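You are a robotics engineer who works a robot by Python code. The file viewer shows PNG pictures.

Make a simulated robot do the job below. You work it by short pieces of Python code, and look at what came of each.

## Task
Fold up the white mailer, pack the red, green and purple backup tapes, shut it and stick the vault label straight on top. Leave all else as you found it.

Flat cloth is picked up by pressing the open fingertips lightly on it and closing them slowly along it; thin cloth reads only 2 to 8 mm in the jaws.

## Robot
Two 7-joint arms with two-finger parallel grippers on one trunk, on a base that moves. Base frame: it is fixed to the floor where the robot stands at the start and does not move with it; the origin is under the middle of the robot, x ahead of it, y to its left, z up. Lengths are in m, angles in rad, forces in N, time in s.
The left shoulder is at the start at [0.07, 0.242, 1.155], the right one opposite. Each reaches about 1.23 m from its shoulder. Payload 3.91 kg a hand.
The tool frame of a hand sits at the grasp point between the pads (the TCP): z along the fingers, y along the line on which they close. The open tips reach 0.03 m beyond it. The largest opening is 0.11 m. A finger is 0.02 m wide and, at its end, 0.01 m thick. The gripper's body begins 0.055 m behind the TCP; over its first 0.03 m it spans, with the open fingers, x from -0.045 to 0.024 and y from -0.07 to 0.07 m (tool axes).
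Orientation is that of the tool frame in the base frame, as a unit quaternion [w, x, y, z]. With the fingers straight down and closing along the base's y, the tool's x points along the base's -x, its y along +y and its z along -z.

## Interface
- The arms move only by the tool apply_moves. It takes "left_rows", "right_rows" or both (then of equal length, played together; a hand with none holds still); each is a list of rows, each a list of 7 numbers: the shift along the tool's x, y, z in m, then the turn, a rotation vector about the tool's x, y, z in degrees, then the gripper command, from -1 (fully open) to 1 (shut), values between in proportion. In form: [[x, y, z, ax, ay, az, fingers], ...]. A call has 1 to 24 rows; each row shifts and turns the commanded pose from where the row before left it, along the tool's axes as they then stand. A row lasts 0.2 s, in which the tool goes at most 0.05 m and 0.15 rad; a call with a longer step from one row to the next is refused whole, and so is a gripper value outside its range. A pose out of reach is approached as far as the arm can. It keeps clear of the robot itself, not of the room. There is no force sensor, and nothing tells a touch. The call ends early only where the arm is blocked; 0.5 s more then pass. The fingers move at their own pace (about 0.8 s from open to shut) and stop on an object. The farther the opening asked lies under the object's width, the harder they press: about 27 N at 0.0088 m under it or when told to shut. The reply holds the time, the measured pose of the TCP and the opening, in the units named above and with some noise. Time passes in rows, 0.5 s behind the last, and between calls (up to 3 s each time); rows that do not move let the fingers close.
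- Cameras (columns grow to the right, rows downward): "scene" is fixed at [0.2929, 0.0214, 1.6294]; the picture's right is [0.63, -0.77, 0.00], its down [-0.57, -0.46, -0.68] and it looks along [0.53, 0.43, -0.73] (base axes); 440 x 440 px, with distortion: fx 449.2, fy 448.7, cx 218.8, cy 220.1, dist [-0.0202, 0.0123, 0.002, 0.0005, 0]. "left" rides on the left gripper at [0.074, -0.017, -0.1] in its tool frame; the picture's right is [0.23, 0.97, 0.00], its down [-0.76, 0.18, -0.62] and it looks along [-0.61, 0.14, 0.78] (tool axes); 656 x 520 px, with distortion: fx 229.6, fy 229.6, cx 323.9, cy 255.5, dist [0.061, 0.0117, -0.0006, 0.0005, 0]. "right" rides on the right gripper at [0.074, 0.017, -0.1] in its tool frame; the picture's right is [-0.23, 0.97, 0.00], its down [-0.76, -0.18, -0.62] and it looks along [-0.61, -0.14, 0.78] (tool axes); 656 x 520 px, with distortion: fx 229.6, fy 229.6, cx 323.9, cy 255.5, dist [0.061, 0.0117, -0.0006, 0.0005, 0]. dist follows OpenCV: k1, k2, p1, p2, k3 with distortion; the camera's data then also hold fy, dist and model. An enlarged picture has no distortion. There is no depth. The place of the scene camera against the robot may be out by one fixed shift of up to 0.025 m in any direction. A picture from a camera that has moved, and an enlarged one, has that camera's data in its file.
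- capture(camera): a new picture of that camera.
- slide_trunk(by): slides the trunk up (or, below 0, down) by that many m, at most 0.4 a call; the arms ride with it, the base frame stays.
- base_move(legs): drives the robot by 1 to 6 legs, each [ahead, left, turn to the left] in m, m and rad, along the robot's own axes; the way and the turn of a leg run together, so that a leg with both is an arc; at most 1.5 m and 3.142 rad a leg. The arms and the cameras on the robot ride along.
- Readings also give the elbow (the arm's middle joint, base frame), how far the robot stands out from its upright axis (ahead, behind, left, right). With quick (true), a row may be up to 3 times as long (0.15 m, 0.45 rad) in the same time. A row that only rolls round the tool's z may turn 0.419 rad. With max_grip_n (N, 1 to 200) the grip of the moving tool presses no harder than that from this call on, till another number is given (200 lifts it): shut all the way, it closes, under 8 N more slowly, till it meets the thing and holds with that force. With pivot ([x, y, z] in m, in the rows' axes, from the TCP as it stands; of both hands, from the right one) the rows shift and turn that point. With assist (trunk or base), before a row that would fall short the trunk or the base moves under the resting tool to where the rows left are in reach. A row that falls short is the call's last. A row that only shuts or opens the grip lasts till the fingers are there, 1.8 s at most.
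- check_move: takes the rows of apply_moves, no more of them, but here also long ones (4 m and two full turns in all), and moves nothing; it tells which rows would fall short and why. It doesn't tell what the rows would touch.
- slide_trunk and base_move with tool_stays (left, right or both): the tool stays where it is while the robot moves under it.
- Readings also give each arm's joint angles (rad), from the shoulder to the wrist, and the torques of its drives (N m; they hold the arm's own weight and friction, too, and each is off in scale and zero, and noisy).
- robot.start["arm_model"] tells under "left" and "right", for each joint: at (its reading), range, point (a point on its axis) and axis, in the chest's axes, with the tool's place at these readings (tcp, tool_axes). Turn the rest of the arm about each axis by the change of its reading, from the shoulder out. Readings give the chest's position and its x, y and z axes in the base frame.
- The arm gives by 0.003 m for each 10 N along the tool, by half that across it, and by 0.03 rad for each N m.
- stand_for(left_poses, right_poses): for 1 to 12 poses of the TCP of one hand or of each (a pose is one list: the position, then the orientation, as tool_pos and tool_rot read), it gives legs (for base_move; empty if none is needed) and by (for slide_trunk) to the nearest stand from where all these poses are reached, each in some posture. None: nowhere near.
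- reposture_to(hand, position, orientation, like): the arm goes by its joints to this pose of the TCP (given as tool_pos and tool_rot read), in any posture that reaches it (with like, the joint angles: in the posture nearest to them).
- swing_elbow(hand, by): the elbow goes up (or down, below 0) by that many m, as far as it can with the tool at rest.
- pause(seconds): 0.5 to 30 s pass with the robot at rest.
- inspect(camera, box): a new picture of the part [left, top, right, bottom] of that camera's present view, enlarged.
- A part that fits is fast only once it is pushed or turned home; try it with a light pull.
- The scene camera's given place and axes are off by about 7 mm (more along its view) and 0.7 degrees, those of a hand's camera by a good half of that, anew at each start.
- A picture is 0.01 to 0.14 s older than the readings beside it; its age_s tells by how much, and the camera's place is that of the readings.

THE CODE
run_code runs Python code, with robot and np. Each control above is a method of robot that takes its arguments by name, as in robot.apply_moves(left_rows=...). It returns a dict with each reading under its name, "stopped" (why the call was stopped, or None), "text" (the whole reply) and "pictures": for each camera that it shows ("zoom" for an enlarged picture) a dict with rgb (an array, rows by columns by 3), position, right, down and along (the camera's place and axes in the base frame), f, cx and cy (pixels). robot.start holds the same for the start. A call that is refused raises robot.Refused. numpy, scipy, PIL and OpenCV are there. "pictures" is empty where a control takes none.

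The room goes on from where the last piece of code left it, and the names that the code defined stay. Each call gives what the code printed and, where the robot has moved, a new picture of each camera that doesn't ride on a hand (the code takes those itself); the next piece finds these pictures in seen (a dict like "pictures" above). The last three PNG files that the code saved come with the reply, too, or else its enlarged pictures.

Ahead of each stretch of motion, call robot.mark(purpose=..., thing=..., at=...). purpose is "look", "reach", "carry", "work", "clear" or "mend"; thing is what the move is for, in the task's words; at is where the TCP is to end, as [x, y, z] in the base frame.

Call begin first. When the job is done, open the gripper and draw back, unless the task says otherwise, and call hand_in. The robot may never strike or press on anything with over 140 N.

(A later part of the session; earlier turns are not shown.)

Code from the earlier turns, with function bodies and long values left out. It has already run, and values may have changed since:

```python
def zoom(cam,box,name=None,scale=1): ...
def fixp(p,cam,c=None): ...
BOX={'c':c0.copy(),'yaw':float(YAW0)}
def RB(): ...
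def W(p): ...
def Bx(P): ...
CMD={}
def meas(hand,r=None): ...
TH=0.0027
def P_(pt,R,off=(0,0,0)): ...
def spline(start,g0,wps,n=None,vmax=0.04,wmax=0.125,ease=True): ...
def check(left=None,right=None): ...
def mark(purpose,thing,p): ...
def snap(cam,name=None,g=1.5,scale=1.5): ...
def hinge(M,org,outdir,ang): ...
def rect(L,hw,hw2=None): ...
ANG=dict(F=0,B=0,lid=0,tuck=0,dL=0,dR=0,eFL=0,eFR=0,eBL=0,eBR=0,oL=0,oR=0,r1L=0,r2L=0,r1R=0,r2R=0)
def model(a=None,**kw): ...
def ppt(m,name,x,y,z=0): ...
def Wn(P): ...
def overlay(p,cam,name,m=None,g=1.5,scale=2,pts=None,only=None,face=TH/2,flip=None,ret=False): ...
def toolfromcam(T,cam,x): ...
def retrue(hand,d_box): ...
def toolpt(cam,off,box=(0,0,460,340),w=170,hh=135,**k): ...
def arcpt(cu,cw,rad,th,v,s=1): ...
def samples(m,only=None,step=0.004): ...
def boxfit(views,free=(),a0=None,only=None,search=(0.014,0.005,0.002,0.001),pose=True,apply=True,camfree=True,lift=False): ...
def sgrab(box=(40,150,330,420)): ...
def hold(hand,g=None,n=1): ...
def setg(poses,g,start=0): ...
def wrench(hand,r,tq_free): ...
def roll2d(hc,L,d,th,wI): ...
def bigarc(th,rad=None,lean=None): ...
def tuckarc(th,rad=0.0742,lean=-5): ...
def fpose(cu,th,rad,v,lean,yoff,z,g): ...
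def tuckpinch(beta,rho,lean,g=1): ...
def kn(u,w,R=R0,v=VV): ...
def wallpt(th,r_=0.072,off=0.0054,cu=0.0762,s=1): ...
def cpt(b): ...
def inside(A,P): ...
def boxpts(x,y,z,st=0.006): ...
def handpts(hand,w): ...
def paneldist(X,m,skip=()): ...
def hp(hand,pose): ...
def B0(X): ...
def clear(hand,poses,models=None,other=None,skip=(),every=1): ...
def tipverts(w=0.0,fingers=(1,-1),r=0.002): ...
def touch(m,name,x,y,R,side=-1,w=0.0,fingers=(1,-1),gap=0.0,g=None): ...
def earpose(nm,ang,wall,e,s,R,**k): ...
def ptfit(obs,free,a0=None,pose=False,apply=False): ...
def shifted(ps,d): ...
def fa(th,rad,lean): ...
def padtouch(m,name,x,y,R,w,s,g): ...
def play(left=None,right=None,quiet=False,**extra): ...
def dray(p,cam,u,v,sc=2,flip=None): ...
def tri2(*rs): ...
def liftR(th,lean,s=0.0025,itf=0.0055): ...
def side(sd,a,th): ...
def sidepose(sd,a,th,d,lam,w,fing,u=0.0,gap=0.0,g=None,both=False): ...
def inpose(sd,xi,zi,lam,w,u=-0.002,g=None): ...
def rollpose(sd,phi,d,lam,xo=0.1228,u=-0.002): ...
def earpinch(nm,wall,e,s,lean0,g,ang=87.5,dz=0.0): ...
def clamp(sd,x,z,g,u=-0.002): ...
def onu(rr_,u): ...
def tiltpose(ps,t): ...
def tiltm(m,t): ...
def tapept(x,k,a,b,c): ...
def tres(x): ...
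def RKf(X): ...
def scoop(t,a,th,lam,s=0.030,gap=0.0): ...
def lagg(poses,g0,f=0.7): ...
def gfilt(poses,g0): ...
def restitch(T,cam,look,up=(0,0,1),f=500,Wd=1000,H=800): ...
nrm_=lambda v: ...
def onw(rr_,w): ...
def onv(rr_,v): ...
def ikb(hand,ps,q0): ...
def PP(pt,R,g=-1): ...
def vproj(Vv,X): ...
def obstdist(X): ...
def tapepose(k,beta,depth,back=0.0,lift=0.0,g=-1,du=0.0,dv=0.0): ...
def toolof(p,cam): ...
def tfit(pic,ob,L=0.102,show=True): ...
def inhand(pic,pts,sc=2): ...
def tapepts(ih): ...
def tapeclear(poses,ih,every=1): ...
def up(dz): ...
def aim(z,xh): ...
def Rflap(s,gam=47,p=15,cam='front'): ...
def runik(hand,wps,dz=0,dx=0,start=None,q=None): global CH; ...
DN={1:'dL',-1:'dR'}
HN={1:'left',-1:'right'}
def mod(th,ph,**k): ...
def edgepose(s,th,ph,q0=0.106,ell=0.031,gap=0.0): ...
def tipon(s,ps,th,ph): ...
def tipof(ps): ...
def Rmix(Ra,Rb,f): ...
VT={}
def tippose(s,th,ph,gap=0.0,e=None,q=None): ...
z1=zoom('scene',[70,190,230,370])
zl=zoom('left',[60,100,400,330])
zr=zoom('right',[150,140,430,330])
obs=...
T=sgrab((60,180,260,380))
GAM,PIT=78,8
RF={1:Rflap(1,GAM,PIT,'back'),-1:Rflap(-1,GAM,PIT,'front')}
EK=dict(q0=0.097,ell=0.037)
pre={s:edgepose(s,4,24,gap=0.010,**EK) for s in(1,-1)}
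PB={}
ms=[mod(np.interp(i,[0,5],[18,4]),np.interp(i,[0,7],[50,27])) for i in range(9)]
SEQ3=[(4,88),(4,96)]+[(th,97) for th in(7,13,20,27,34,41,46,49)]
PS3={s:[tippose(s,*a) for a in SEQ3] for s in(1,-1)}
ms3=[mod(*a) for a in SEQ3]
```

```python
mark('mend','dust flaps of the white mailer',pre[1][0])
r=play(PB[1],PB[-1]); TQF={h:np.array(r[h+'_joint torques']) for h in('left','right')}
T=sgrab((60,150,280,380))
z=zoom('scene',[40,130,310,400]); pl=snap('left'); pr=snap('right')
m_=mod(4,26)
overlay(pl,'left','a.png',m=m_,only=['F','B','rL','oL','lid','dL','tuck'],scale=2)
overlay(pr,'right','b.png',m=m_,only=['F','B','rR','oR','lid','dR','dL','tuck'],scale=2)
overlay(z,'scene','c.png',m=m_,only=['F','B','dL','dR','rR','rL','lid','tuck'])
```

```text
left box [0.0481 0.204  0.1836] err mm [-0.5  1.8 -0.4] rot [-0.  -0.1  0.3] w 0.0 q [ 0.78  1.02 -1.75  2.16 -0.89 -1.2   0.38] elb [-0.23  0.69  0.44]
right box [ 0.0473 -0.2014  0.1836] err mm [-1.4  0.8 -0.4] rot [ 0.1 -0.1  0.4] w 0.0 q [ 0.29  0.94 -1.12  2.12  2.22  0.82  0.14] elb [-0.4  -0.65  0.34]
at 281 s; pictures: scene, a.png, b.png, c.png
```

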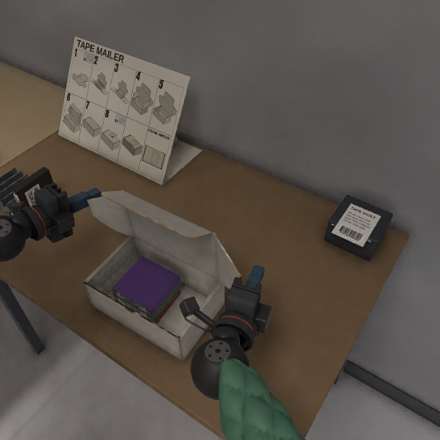

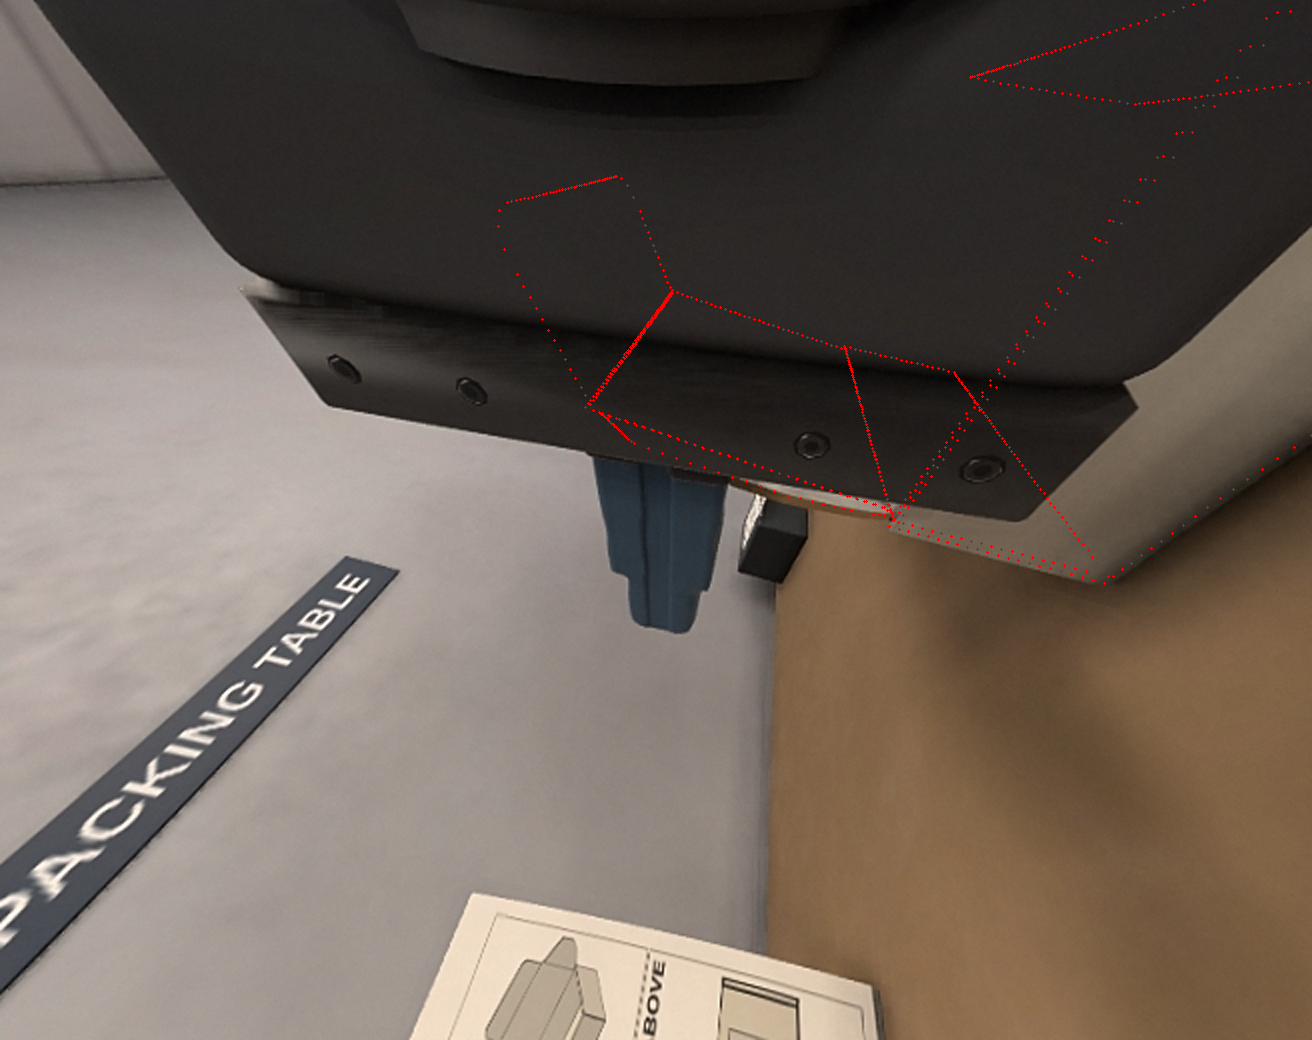

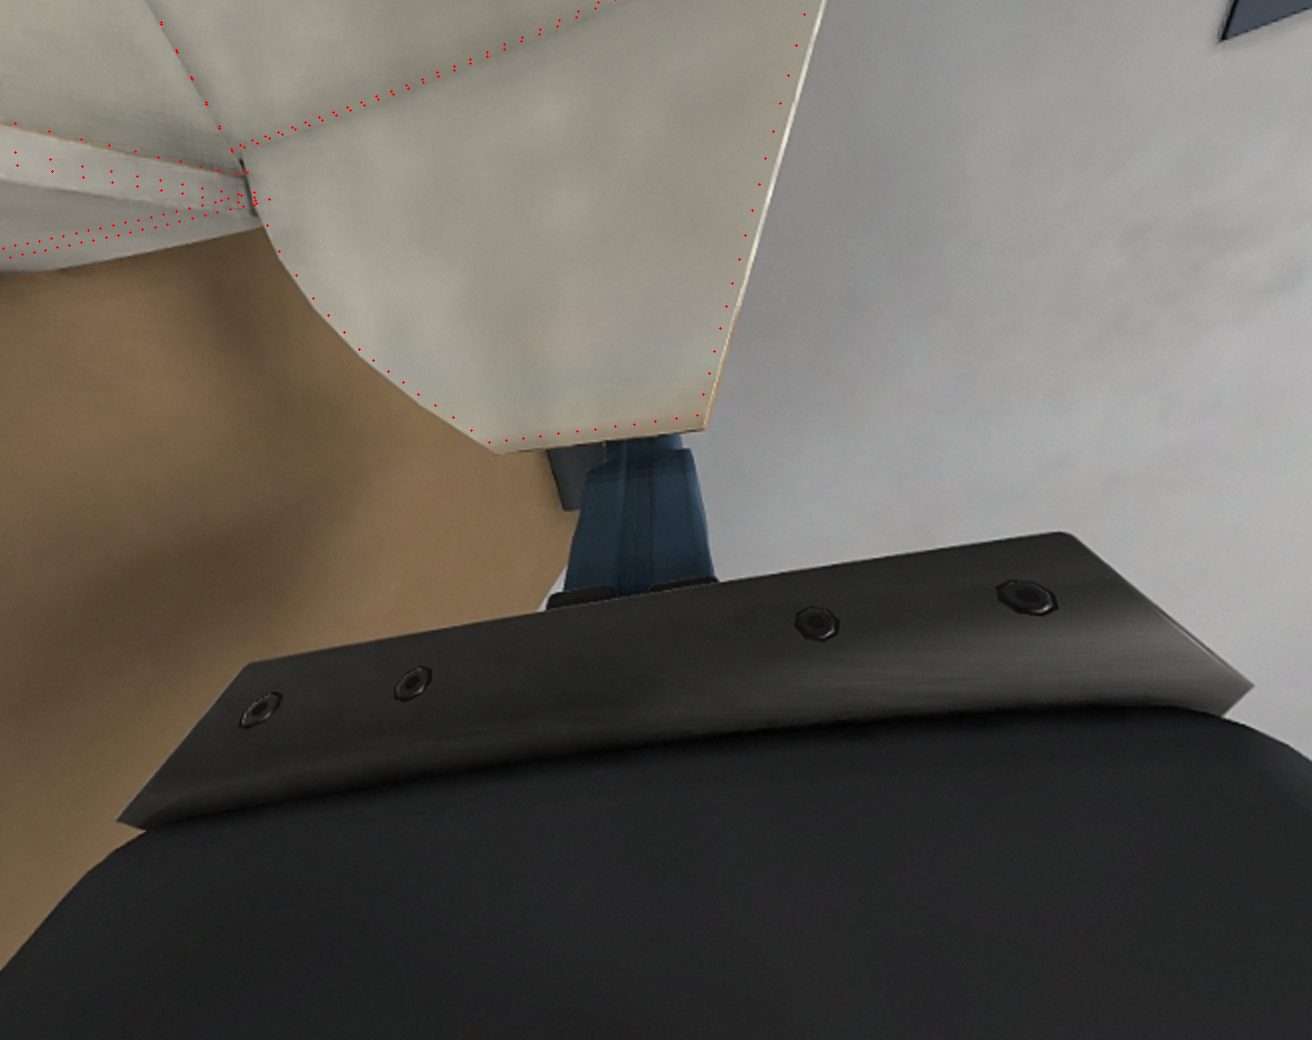

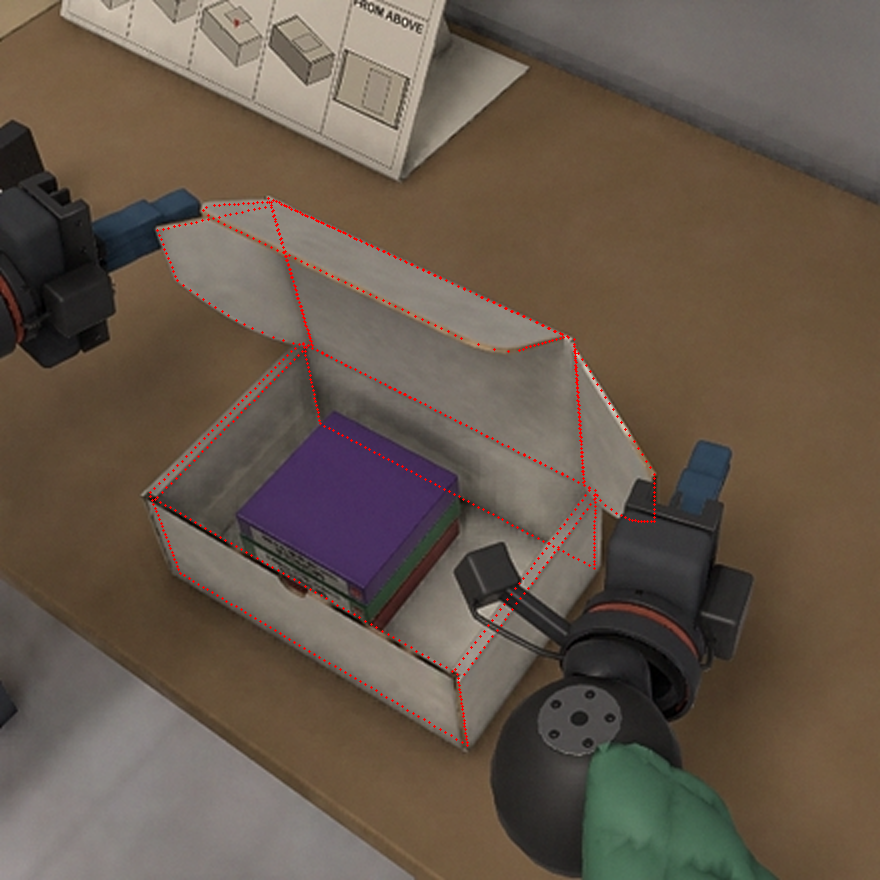

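```python
boxfit([('scene',T)],free=('lid','F','tuck','dL','dR'),a0=dict(ANG,B=90,lid=4,dL=26,dR=26,tuck=50),only=['base','F','lid','dL','dR','oR','oL','tuck'],search=(0.004,0.002,0.001))
for s in(1,-1):
    ps=edgepose(s,2,79,**EK); V,r_=tipverts(0.0); X=Bx(V@ps[1].T+ps[0]); M=mod(2,79)[DN[s]][0]; L=(X-M[:3,3])@M[:3,:3]; i=[j for j in range(len(V)) if np.allclose(V[j],(-s*0.008,0.008,0.029))][0]; VT[s]=(V[i],L[i,0],-s*L[i,1]); print(VT[s],L[i,2])
SEQ1=[(4,26),(3.5,32),(3,41),(2.5,51),(2,61),(2,70),(2,78)]; SEQ2=[(2,86),(2,92),(2,96),(2,97.5)]
PS={s:[edgepose(s,4,26,gap=0.006,**EK)]+[edgepose(s,*a,**EK) for a in SEQ1]+[tippose(s,*a) for a in SEQ2] for s in(1,-1)}
ms=[mod(4,26)]+[mod(*a) for a in SEQ1+SEQ2]
clear('left',PS[1],ms,other=PS[-1]); clear('right',PS[-1],ms,other=PS[1]); check(PS[1],PS[-1])
```

```text
shift mm [-0.9 -0.3] yaw -0.22 {'lid': np.float64(3.5), 'F': np.float64(89.6), 'tuck': np.float64(51.8), 'dL': np.float64(27.7), 'dR': np.float64(25.0)} cams [ 0.  0. -0.] med 0.17 {'F': 138, 'base': 80, 'dL': 30, 'dR': 20, 'lid': 57, 'oL': 20, 'oR': 56, 'tuck': 51}
(array([-0.008,  0.008,  0.029]), np.float64(0.04349525541534418), np.float64(0.09880551874473709)) -0.003847594386393145
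(array([0.008, 0.008, 0.029]), np.float64(0.043495255415344145), np.float64(0.09880551874473709)) -0.0038475943863931794
0 [0.045 0.197 0.184] low 125 other 283 tape0 140 |  f+:dL6 f-:dL6
1 [0.044 0.191 0.184] low 125 other 271 tape0 145 |  f+:dL1 f-:dL1
2 [0.038 0.187 0.184] low 125 other 264 tape0 151 |  f+:dL1 f-:dL1
3 [0.028 0.18  0.184] low 124 other 250 tape0 162 |  f+:dL0 f-:dL1
4 [0.019 0.17  0.184] low 124 other 230 tape0 174 |  f+:dL0 f-:dL1
5 [0.012 0.159 0.184] low 125 other 208 tape0 188 |  f+:dL0 f-:dL0
6 [0.007 0.148 0.184] low 125 other 186 tape0 199 |  f+:dL0 f-:dL0
7 [0.004 0.137 0.184] low 124 other 165 tape0 210 |  f+:dL0 f-:dL0
8 [0.002 0.13  0.184] low 124 other 152 tape0 216 |  f+:dL0 f-:dL0
9 [0.002 0.125 0.184] low 124 other 143 tape0 220 |  f+:dL0 f-:dL0
10 [0.002 0.122 0.184] low 124 other 137 tape0 223 |  f+:dL0 f-:dL0
11 [0.002 0.121 0.184] low 124 other 135 tape0 224 |  f+:dL0 f-:dL0
0 [ 0.045 -0.197  0.184] low 125 other 283 disp 283 |  f+:dR6 f-:dR6
1 [ 0.044 -0.191  0.184] low 125 other 271 disp 284 |  f+:dR1 f-:dR1
2 [ 0.038 -0.187  0.184] low 125 other 264 disp 291 |  f+:dR1 f-:dR1
3 [ 0.028 -0.18   0.184] low 124 other 250 disp 300 |  f+:dR0 f-:dR1
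4 [ 0.019 -0.17   0.184] low 124 other 230 disp 310 |  f+:dR0 f-:dR1
5 [ 0.012 -0.159  0.184] low 125 other 208 disp 319 |  f+:dR0 f-:dR0
6 [ 0.007 -0.148  0.184] low 125 other 186 disp 326 |  f+:dR0 f-:dR0
7 [ 0.004 -0.137  0.184] low 124 other 165 disp 332 |  f+:dR0 f-:dR0
8 [ 0.002 -0.13   0.184] low 124 other 152 disp 335 |  f+:dR0 f-:dR0
9 [ 0.002 -0.125  0.184] low 124 other 143 disp 337 |  f+:dR0 f-:dR0
10 [ 0.002 -0.122  0.184] low 124 other 137 disp 338 |  f+:dR0 f-:dR0
11 [ 0.002 -0.121  0.184] low 124 other 135 disp 338 |  f+:dR0 f-:dR0
every row is in reach
at 281 s; pictures: scene
```

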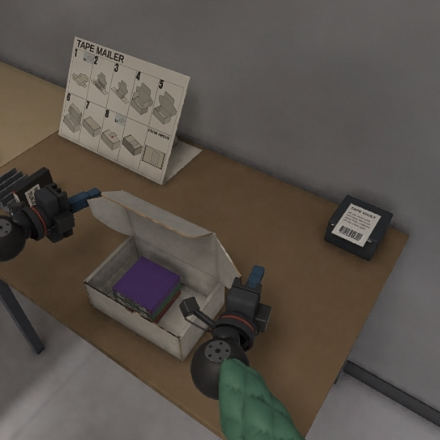

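```python
mark('work','dust flaps of the white mailer',PS[1][-1][0])
r=play(PS[1],PS[-1]); print(wrench('left',r,TQF['left']),wrench('right',r,TQF['right']))
m_=mod(2,95); T=sgrab((60,150,280,380))
pl=snap('left'); overlay(pl,'left','a.png',m=m_,only=['F','B','rL','oL','lid','dL','tuck'],scale=2)
pr=snap('right'); overlay(pr,'right','b.png',m=m_,only=['F','B','rR','oR','lid','dR','dL','tuck'],scale=2)
z=zoom('scene',[40,130,310,400]); overlay(z,'scene','c.png',m=m_,only=['F','B','dL','dR','rR','rL','lid','tuck'])
```

```text
left box [-0.0004  0.1231  0.183 ] err mm [-2.1  1.8 -0.6] rot [-0.   0.1  0.1] w 0.0 q [ 0.73  0.88 -1.77  2.2  -0.89 -1.35  0.26] elb [-0.2   0.63  0.38]
right box [ 0.0017 -0.1216  0.1825] err mm [-0.  -0.4 -1.1] rot [ 0.1  0.  -0. ] w 0.0 q [ 0.25  0.82 -1.18  2.17  2.2   0.95  0.01] elb [-0.4  -0.6   0.29]
[ 1.   3.  -0.5] [ 5.6 -3.6  0.5]
at 284 s; pictures: scene, a.png, b.png, c.png
```

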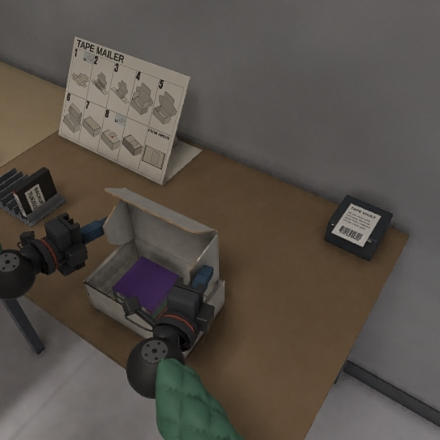

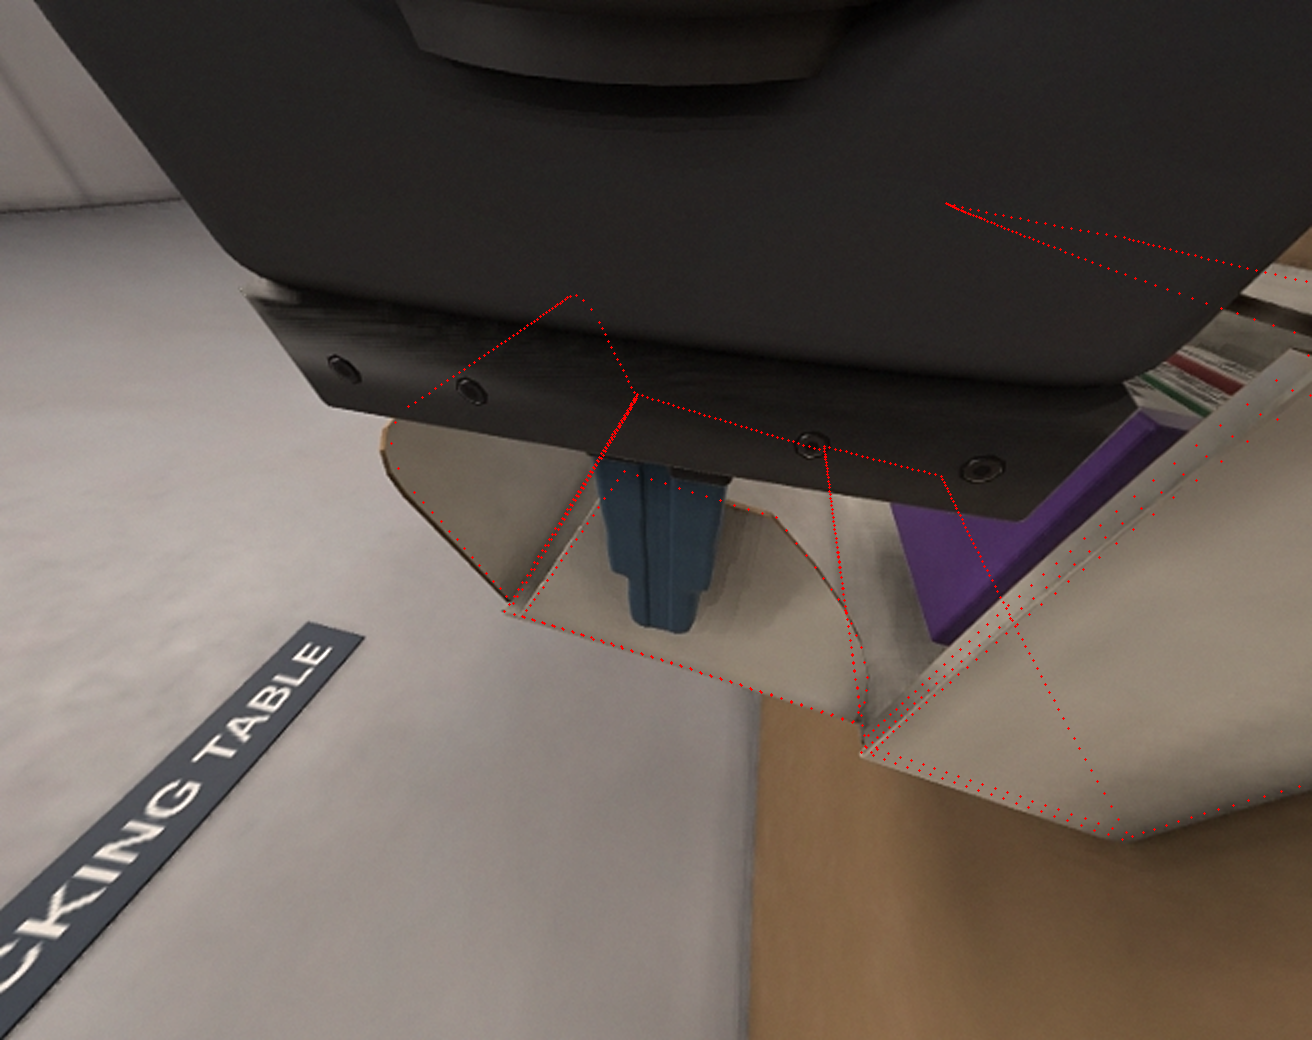

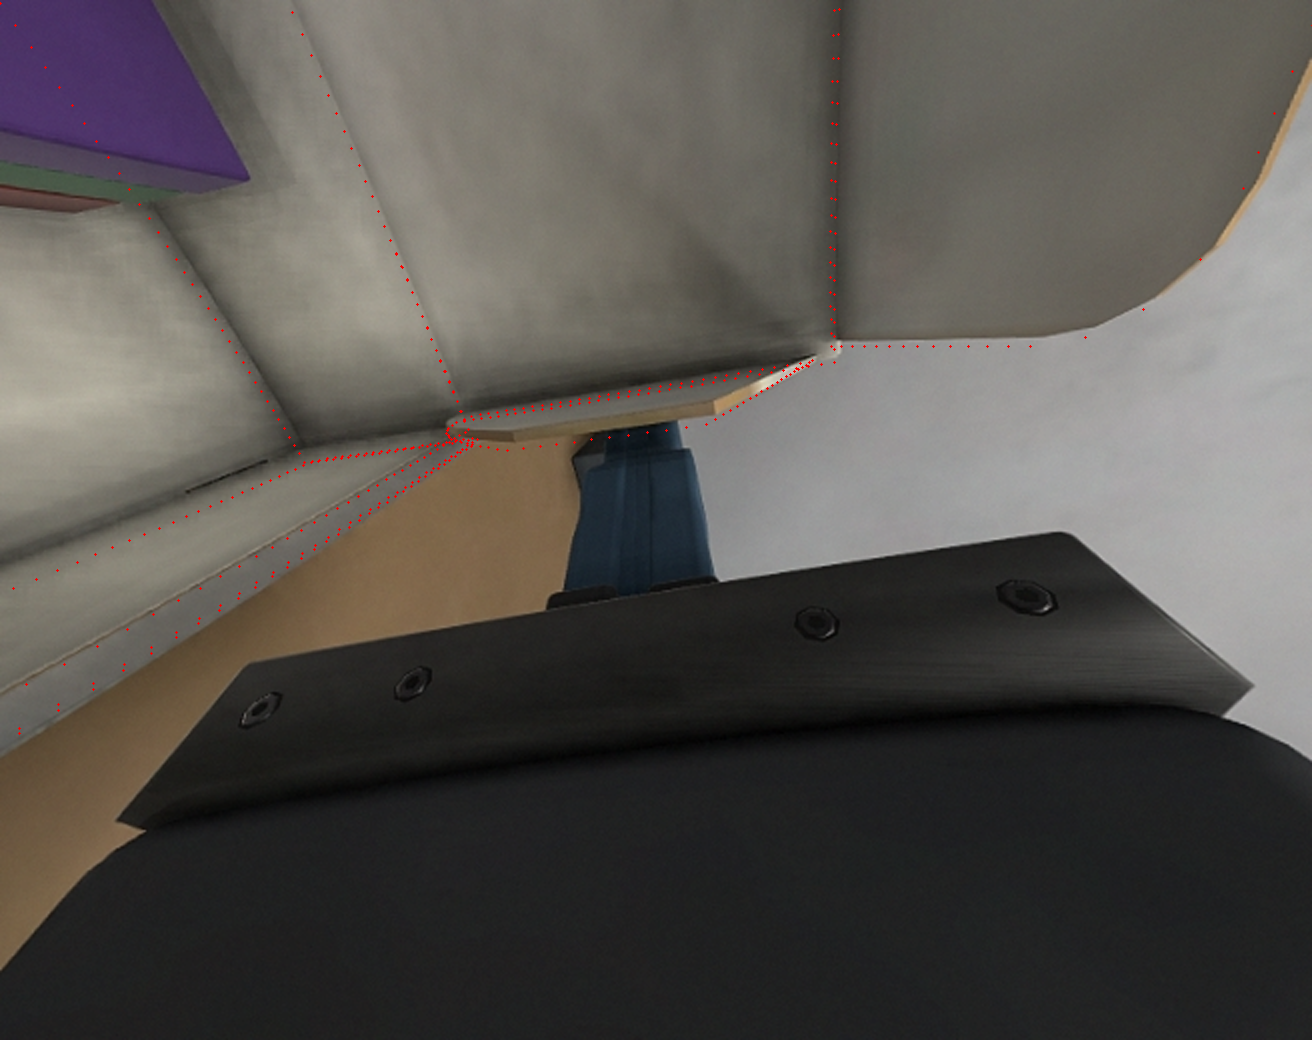

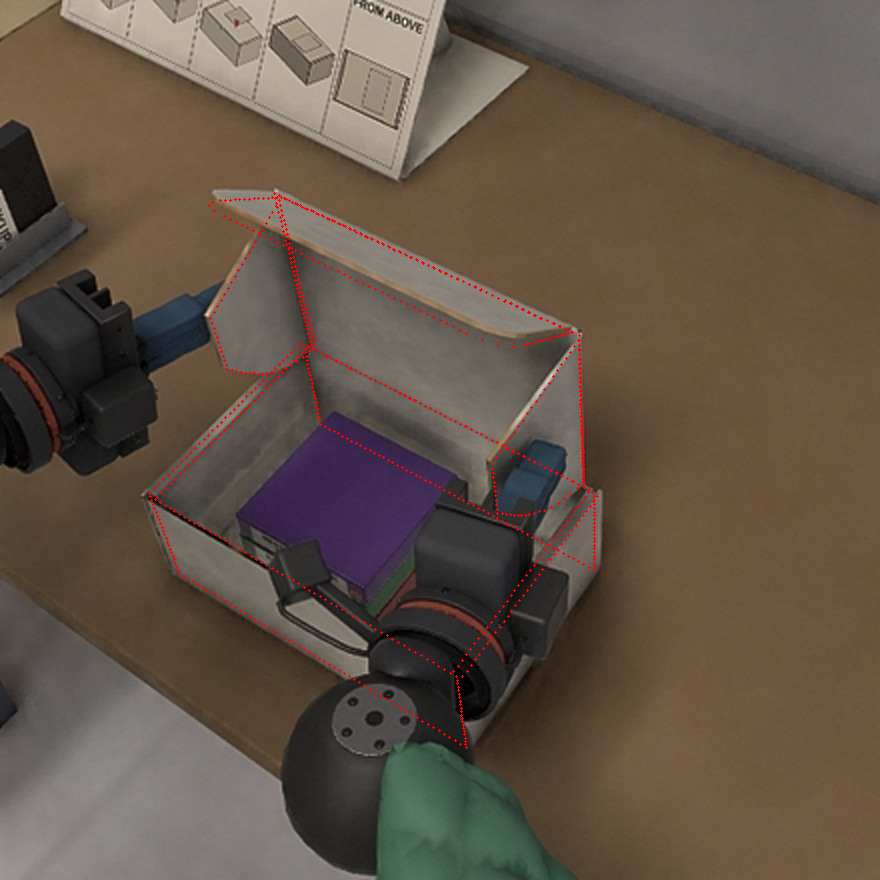

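```python
ANG.update(B=90,lid=1,dL=95,dR=96,tuck=50)
def Rc_(s,f): return Rflap(s,78-16*f,8+6*f,'back' if s==1 else 'front')
def tippose2(s,th,ph,f,gap=0.0):
    v,e1,q1=VT[s]; return (*P_(ppt(mod(th,ph),DN[s],e1,-s*q1,-TH/2-0.002-gap),Rc_(s,f),v),1)
TH3=(4,8,13,19,25,31,37,43,48,51,52)
PS3={s:[tippose2(s,th,97.5,np.clip((th-8)/36,0,1)) for th in TH3] for s in(1,-1)}; ms3=[mod(th,96) for th in TH3]
clear('left',PS3[1],ms3,other=PS3[-1],skip=('dL',)); clear('right',PS3[-1],ms3,other=PS3[1],skip=('dR',))
check(PS3[1],PS3[-1])
```

```text
0 [-0.002  0.121  0.182] low 123 other 135 tape0 225 | 
1 [-0.008  0.121  0.178] low 119 other 135 tape0 227 | 
2 [-0.015  0.122  0.173] low 115 other 145 tape0 224 | 
3 [-0.023  0.124  0.167] low 109 other 158 tape0 220 | 
4 [-0.031  0.125  0.159] low 103 other 170 tape0 216 | 
5 [-0.037  0.126  0.151] low 96 other 181 tape0 210 | 
6 [-0.042  0.127  0.142] low 88 other 191 tape0 205 | 
7 [-0.046  0.128  0.132] low 80 other 201 tape0 199 | 
8 [-0.049  0.128  0.123] low 71 other 203 tape0 198 |  f-:rL14
9 [-0.051  0.128  0.118] low 66 other 203 tape0 198 |  f+:rL18 f-:rL8
10 [-0.051  0.128  0.116] low 64 other 203 tape0 198 |  f+:rL16 f-:rL7
0 [-0.002 -0.121  0.182] low 123 other 135 disp 341 | 
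1 [-0.008 -0.121  0.178] low 119 other 135 disp 345 | 
2 [-0.015 -0.122  0.173] low 115 other 145 disp 351 | 
3 [-0.023 -0.124  0.167] low 109 other 158 disp 356 | 
4 [-0.031 -0.125  0.159] low 103 other 170 disp 361 | 
5 [-0.037 -0.126  0.151] low 96 other 181 disp 366 | 
6 [-0.042 -0.127  0.142] low 88 other 191 disp 369 | 
7 [-0.046 -0.128  0.132] low 80 other 201 disp 372 | 
8 [-0.049 -0.128  0.123] low 71 other 203 disp 373 |  f-:rR14
9 [-0.051 -0.128  0.118] low 66 other 203 disp 374 |  f+:rR18 f-:rR8
10 [-0.051 -0.128  0.116] low 64 other 203 disp 374 |  f+:rR16 f-:rR7
every row is in reach
at 284 s; pictures: scene
```

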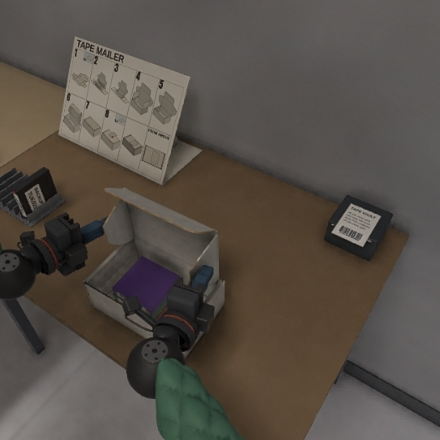

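```python
mark('work','lid of the white mailer',PS3[1][-1][0])
r=play(PS3[1],PS3[-1]); print(wrench('left',r,TQF['left']),wrench('right',r,TQF['right']))
m_=mod(50,95); T=sgrab((60,180,280,380))
pl=snap('left'); overlay(pl,'left','a.png',m=m_,only=['F','B','rL','oL','lid','dL','tuck'],scale=2)
pr=snap('right'); overlay(pr,'right','b.png',m=m_,only=['F','B','rR','oR','lid','dR','dL','tuck'],scale=2)
z=zoom('scene',[40,130,310,400]); overlay(z,'scene','c.png',m=m_,only=['F','B','dL','dR','rR','rL','lid','tuck'])
```

```text
left box [-0.0535  0.1285  0.1156] err mm [-2.3  0.1 -0.4] rot [0.  0.1 0.3] w 0.0 q [ 0.72  0.94 -1.88  2.15 -1.01 -1.06  0.35] elb [-0.23  0.66  0.39]
right box [-0.0514 -0.1263  0.1161] err mm [-0.1  2.2  0.1] rot [ 0.1 -0.1 -0.3] w 0.0 q [ 0.23  0.92 -1.25  2.12  2.13  0.66  0.11] elb [-0.42 -0.64  0.32]
[ 5.1 -2.  -1.6] [ 9.9  5.6 -1.9]
at 286 s; pictures: scene, a.png, b.png, c.png
```

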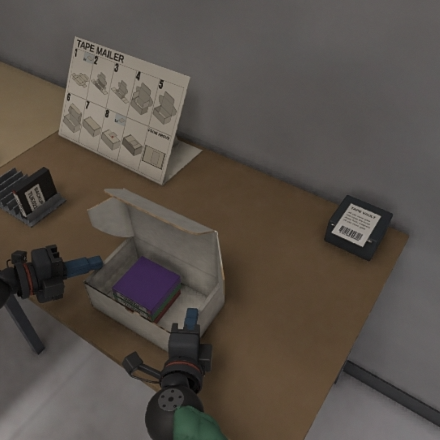

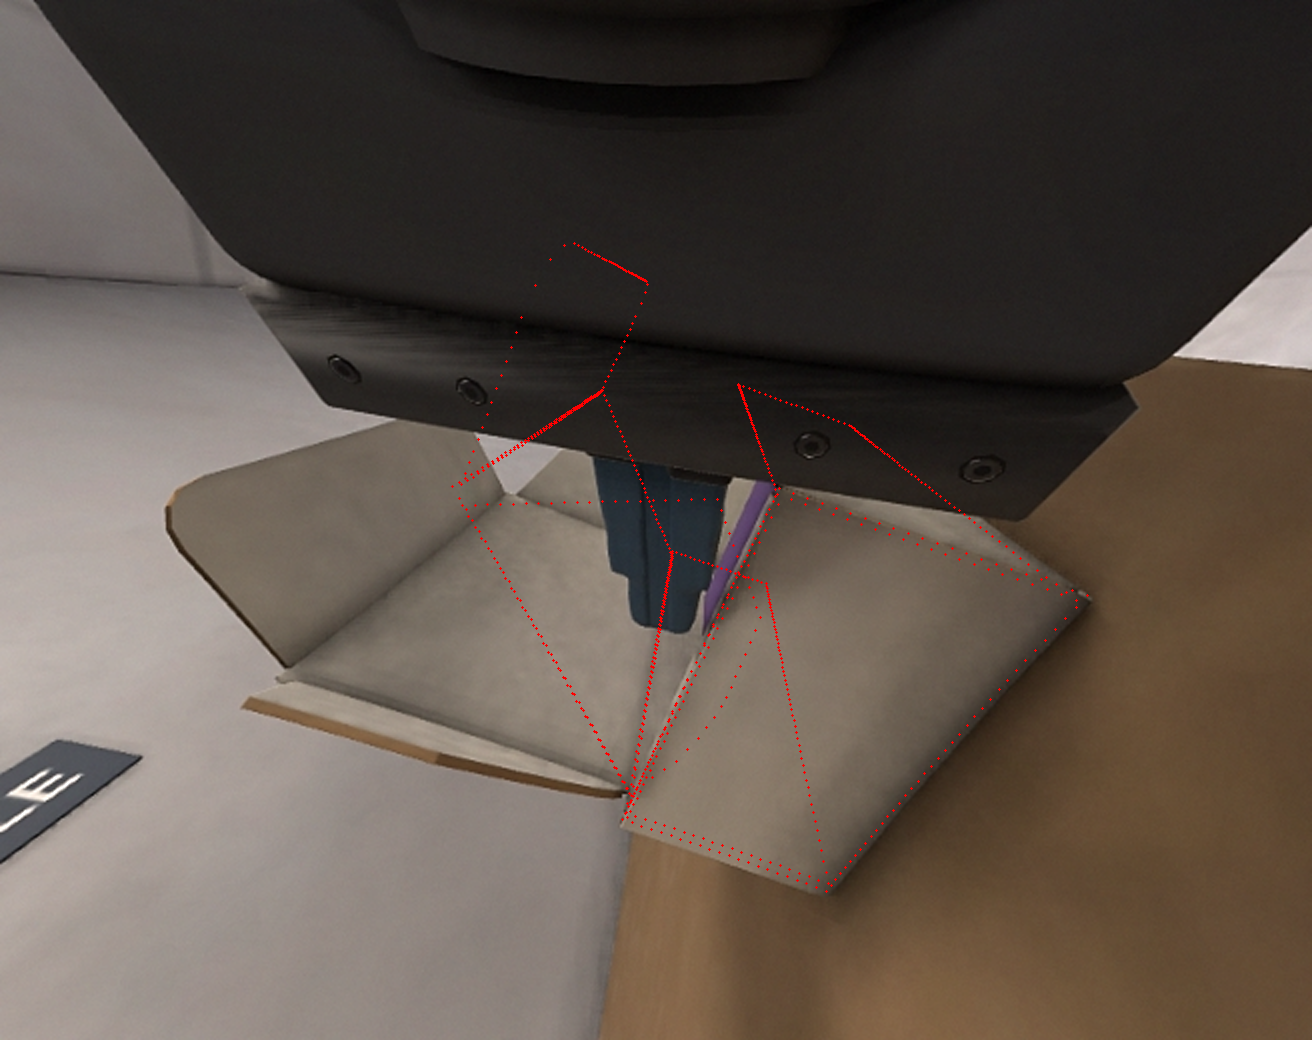

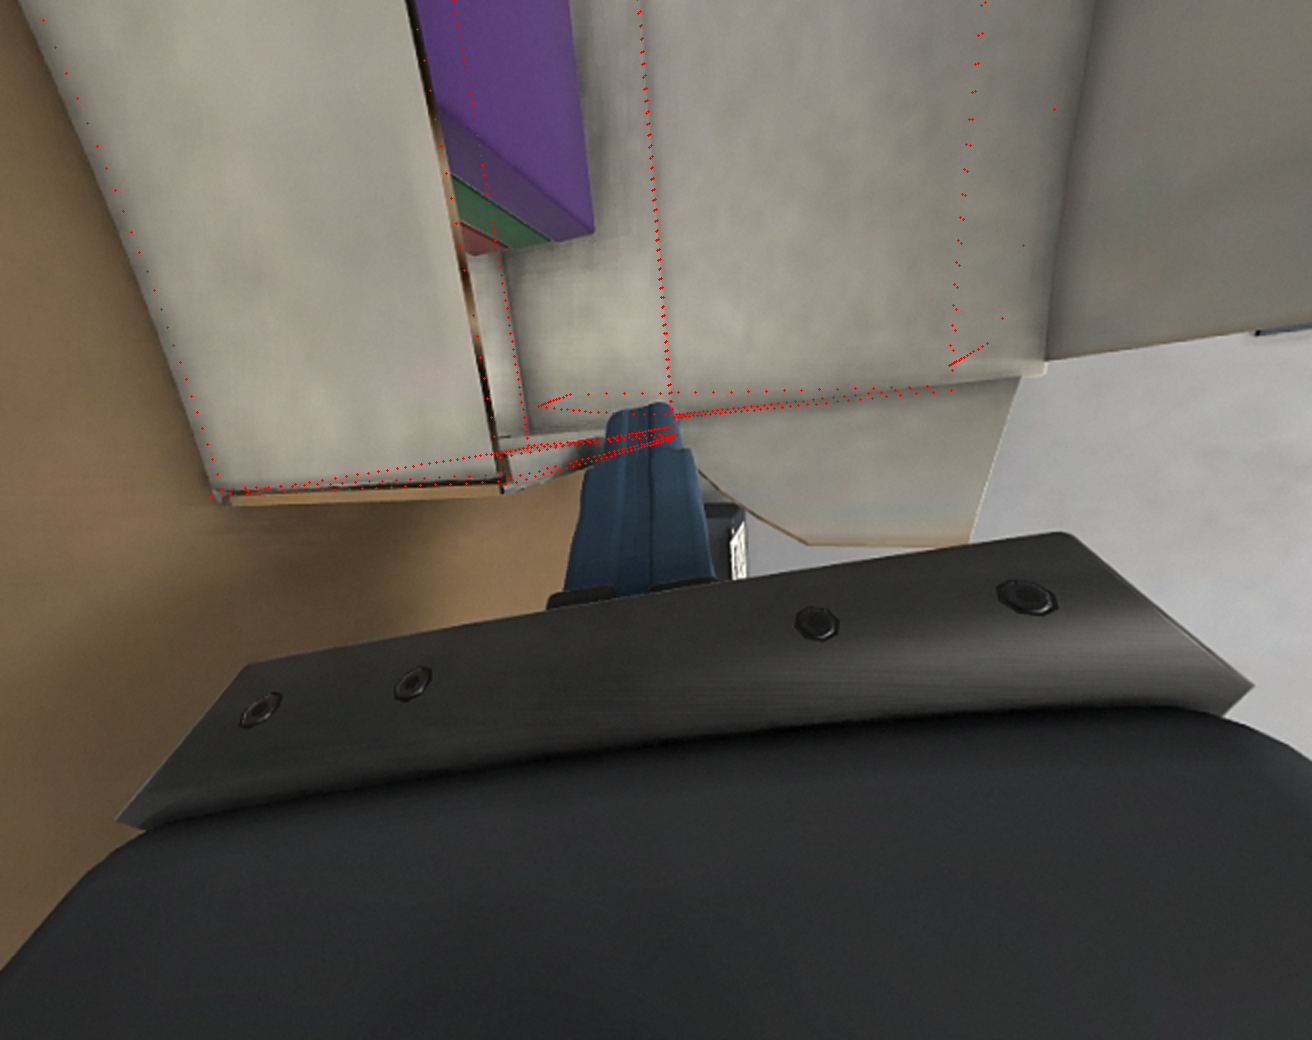

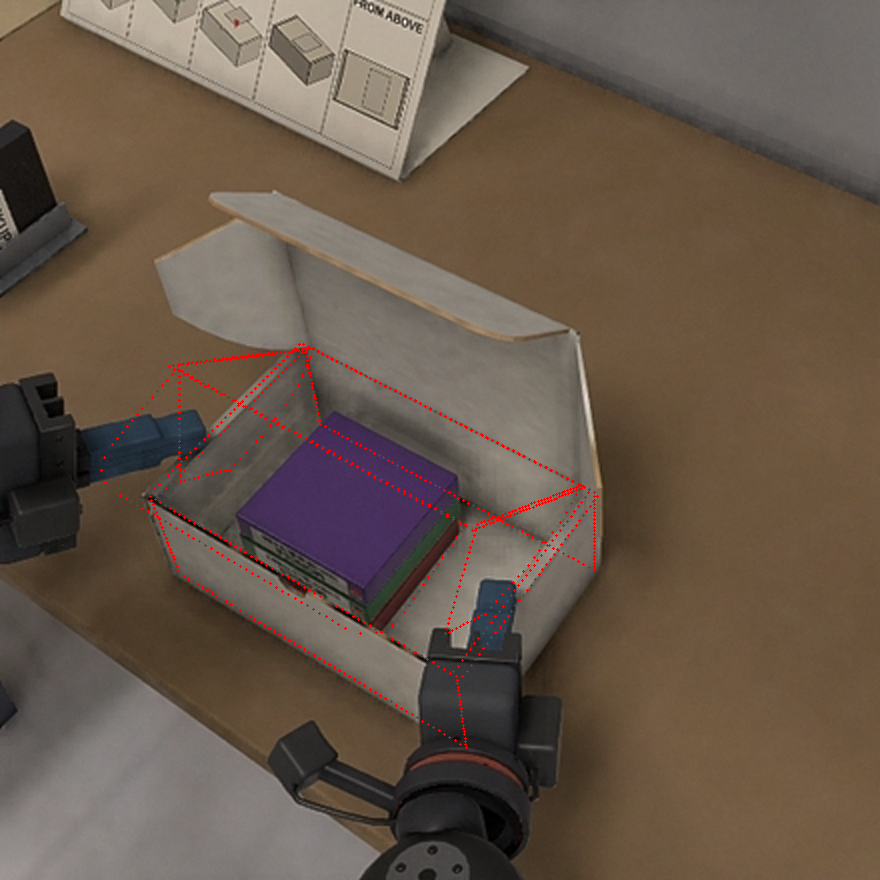

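```python
zr1=zoom('right',[215,195,295,260]); overlay(zr1,'right','a.png',only=[],scale=2,g=1.8)
zr2=zoom('right',[90,200,290,270]); overlay(zr2,'right','b.png',only=[],scale=2,g=1.8)
zl1=zoom('left',[305,90,385,150]); overlay(zl1,'left','c.png',only=[],scale=2,g=2)
print(Bx(fixp(zr1,'right')['position']),Bx(fixp(zl1,'left')['position']))
```

```text
[-0.1627 -0.1085  0.1549] [-0.1123  0.2436  0.1239]
at 286 s; pictures: a.png, b.png, c.png
```

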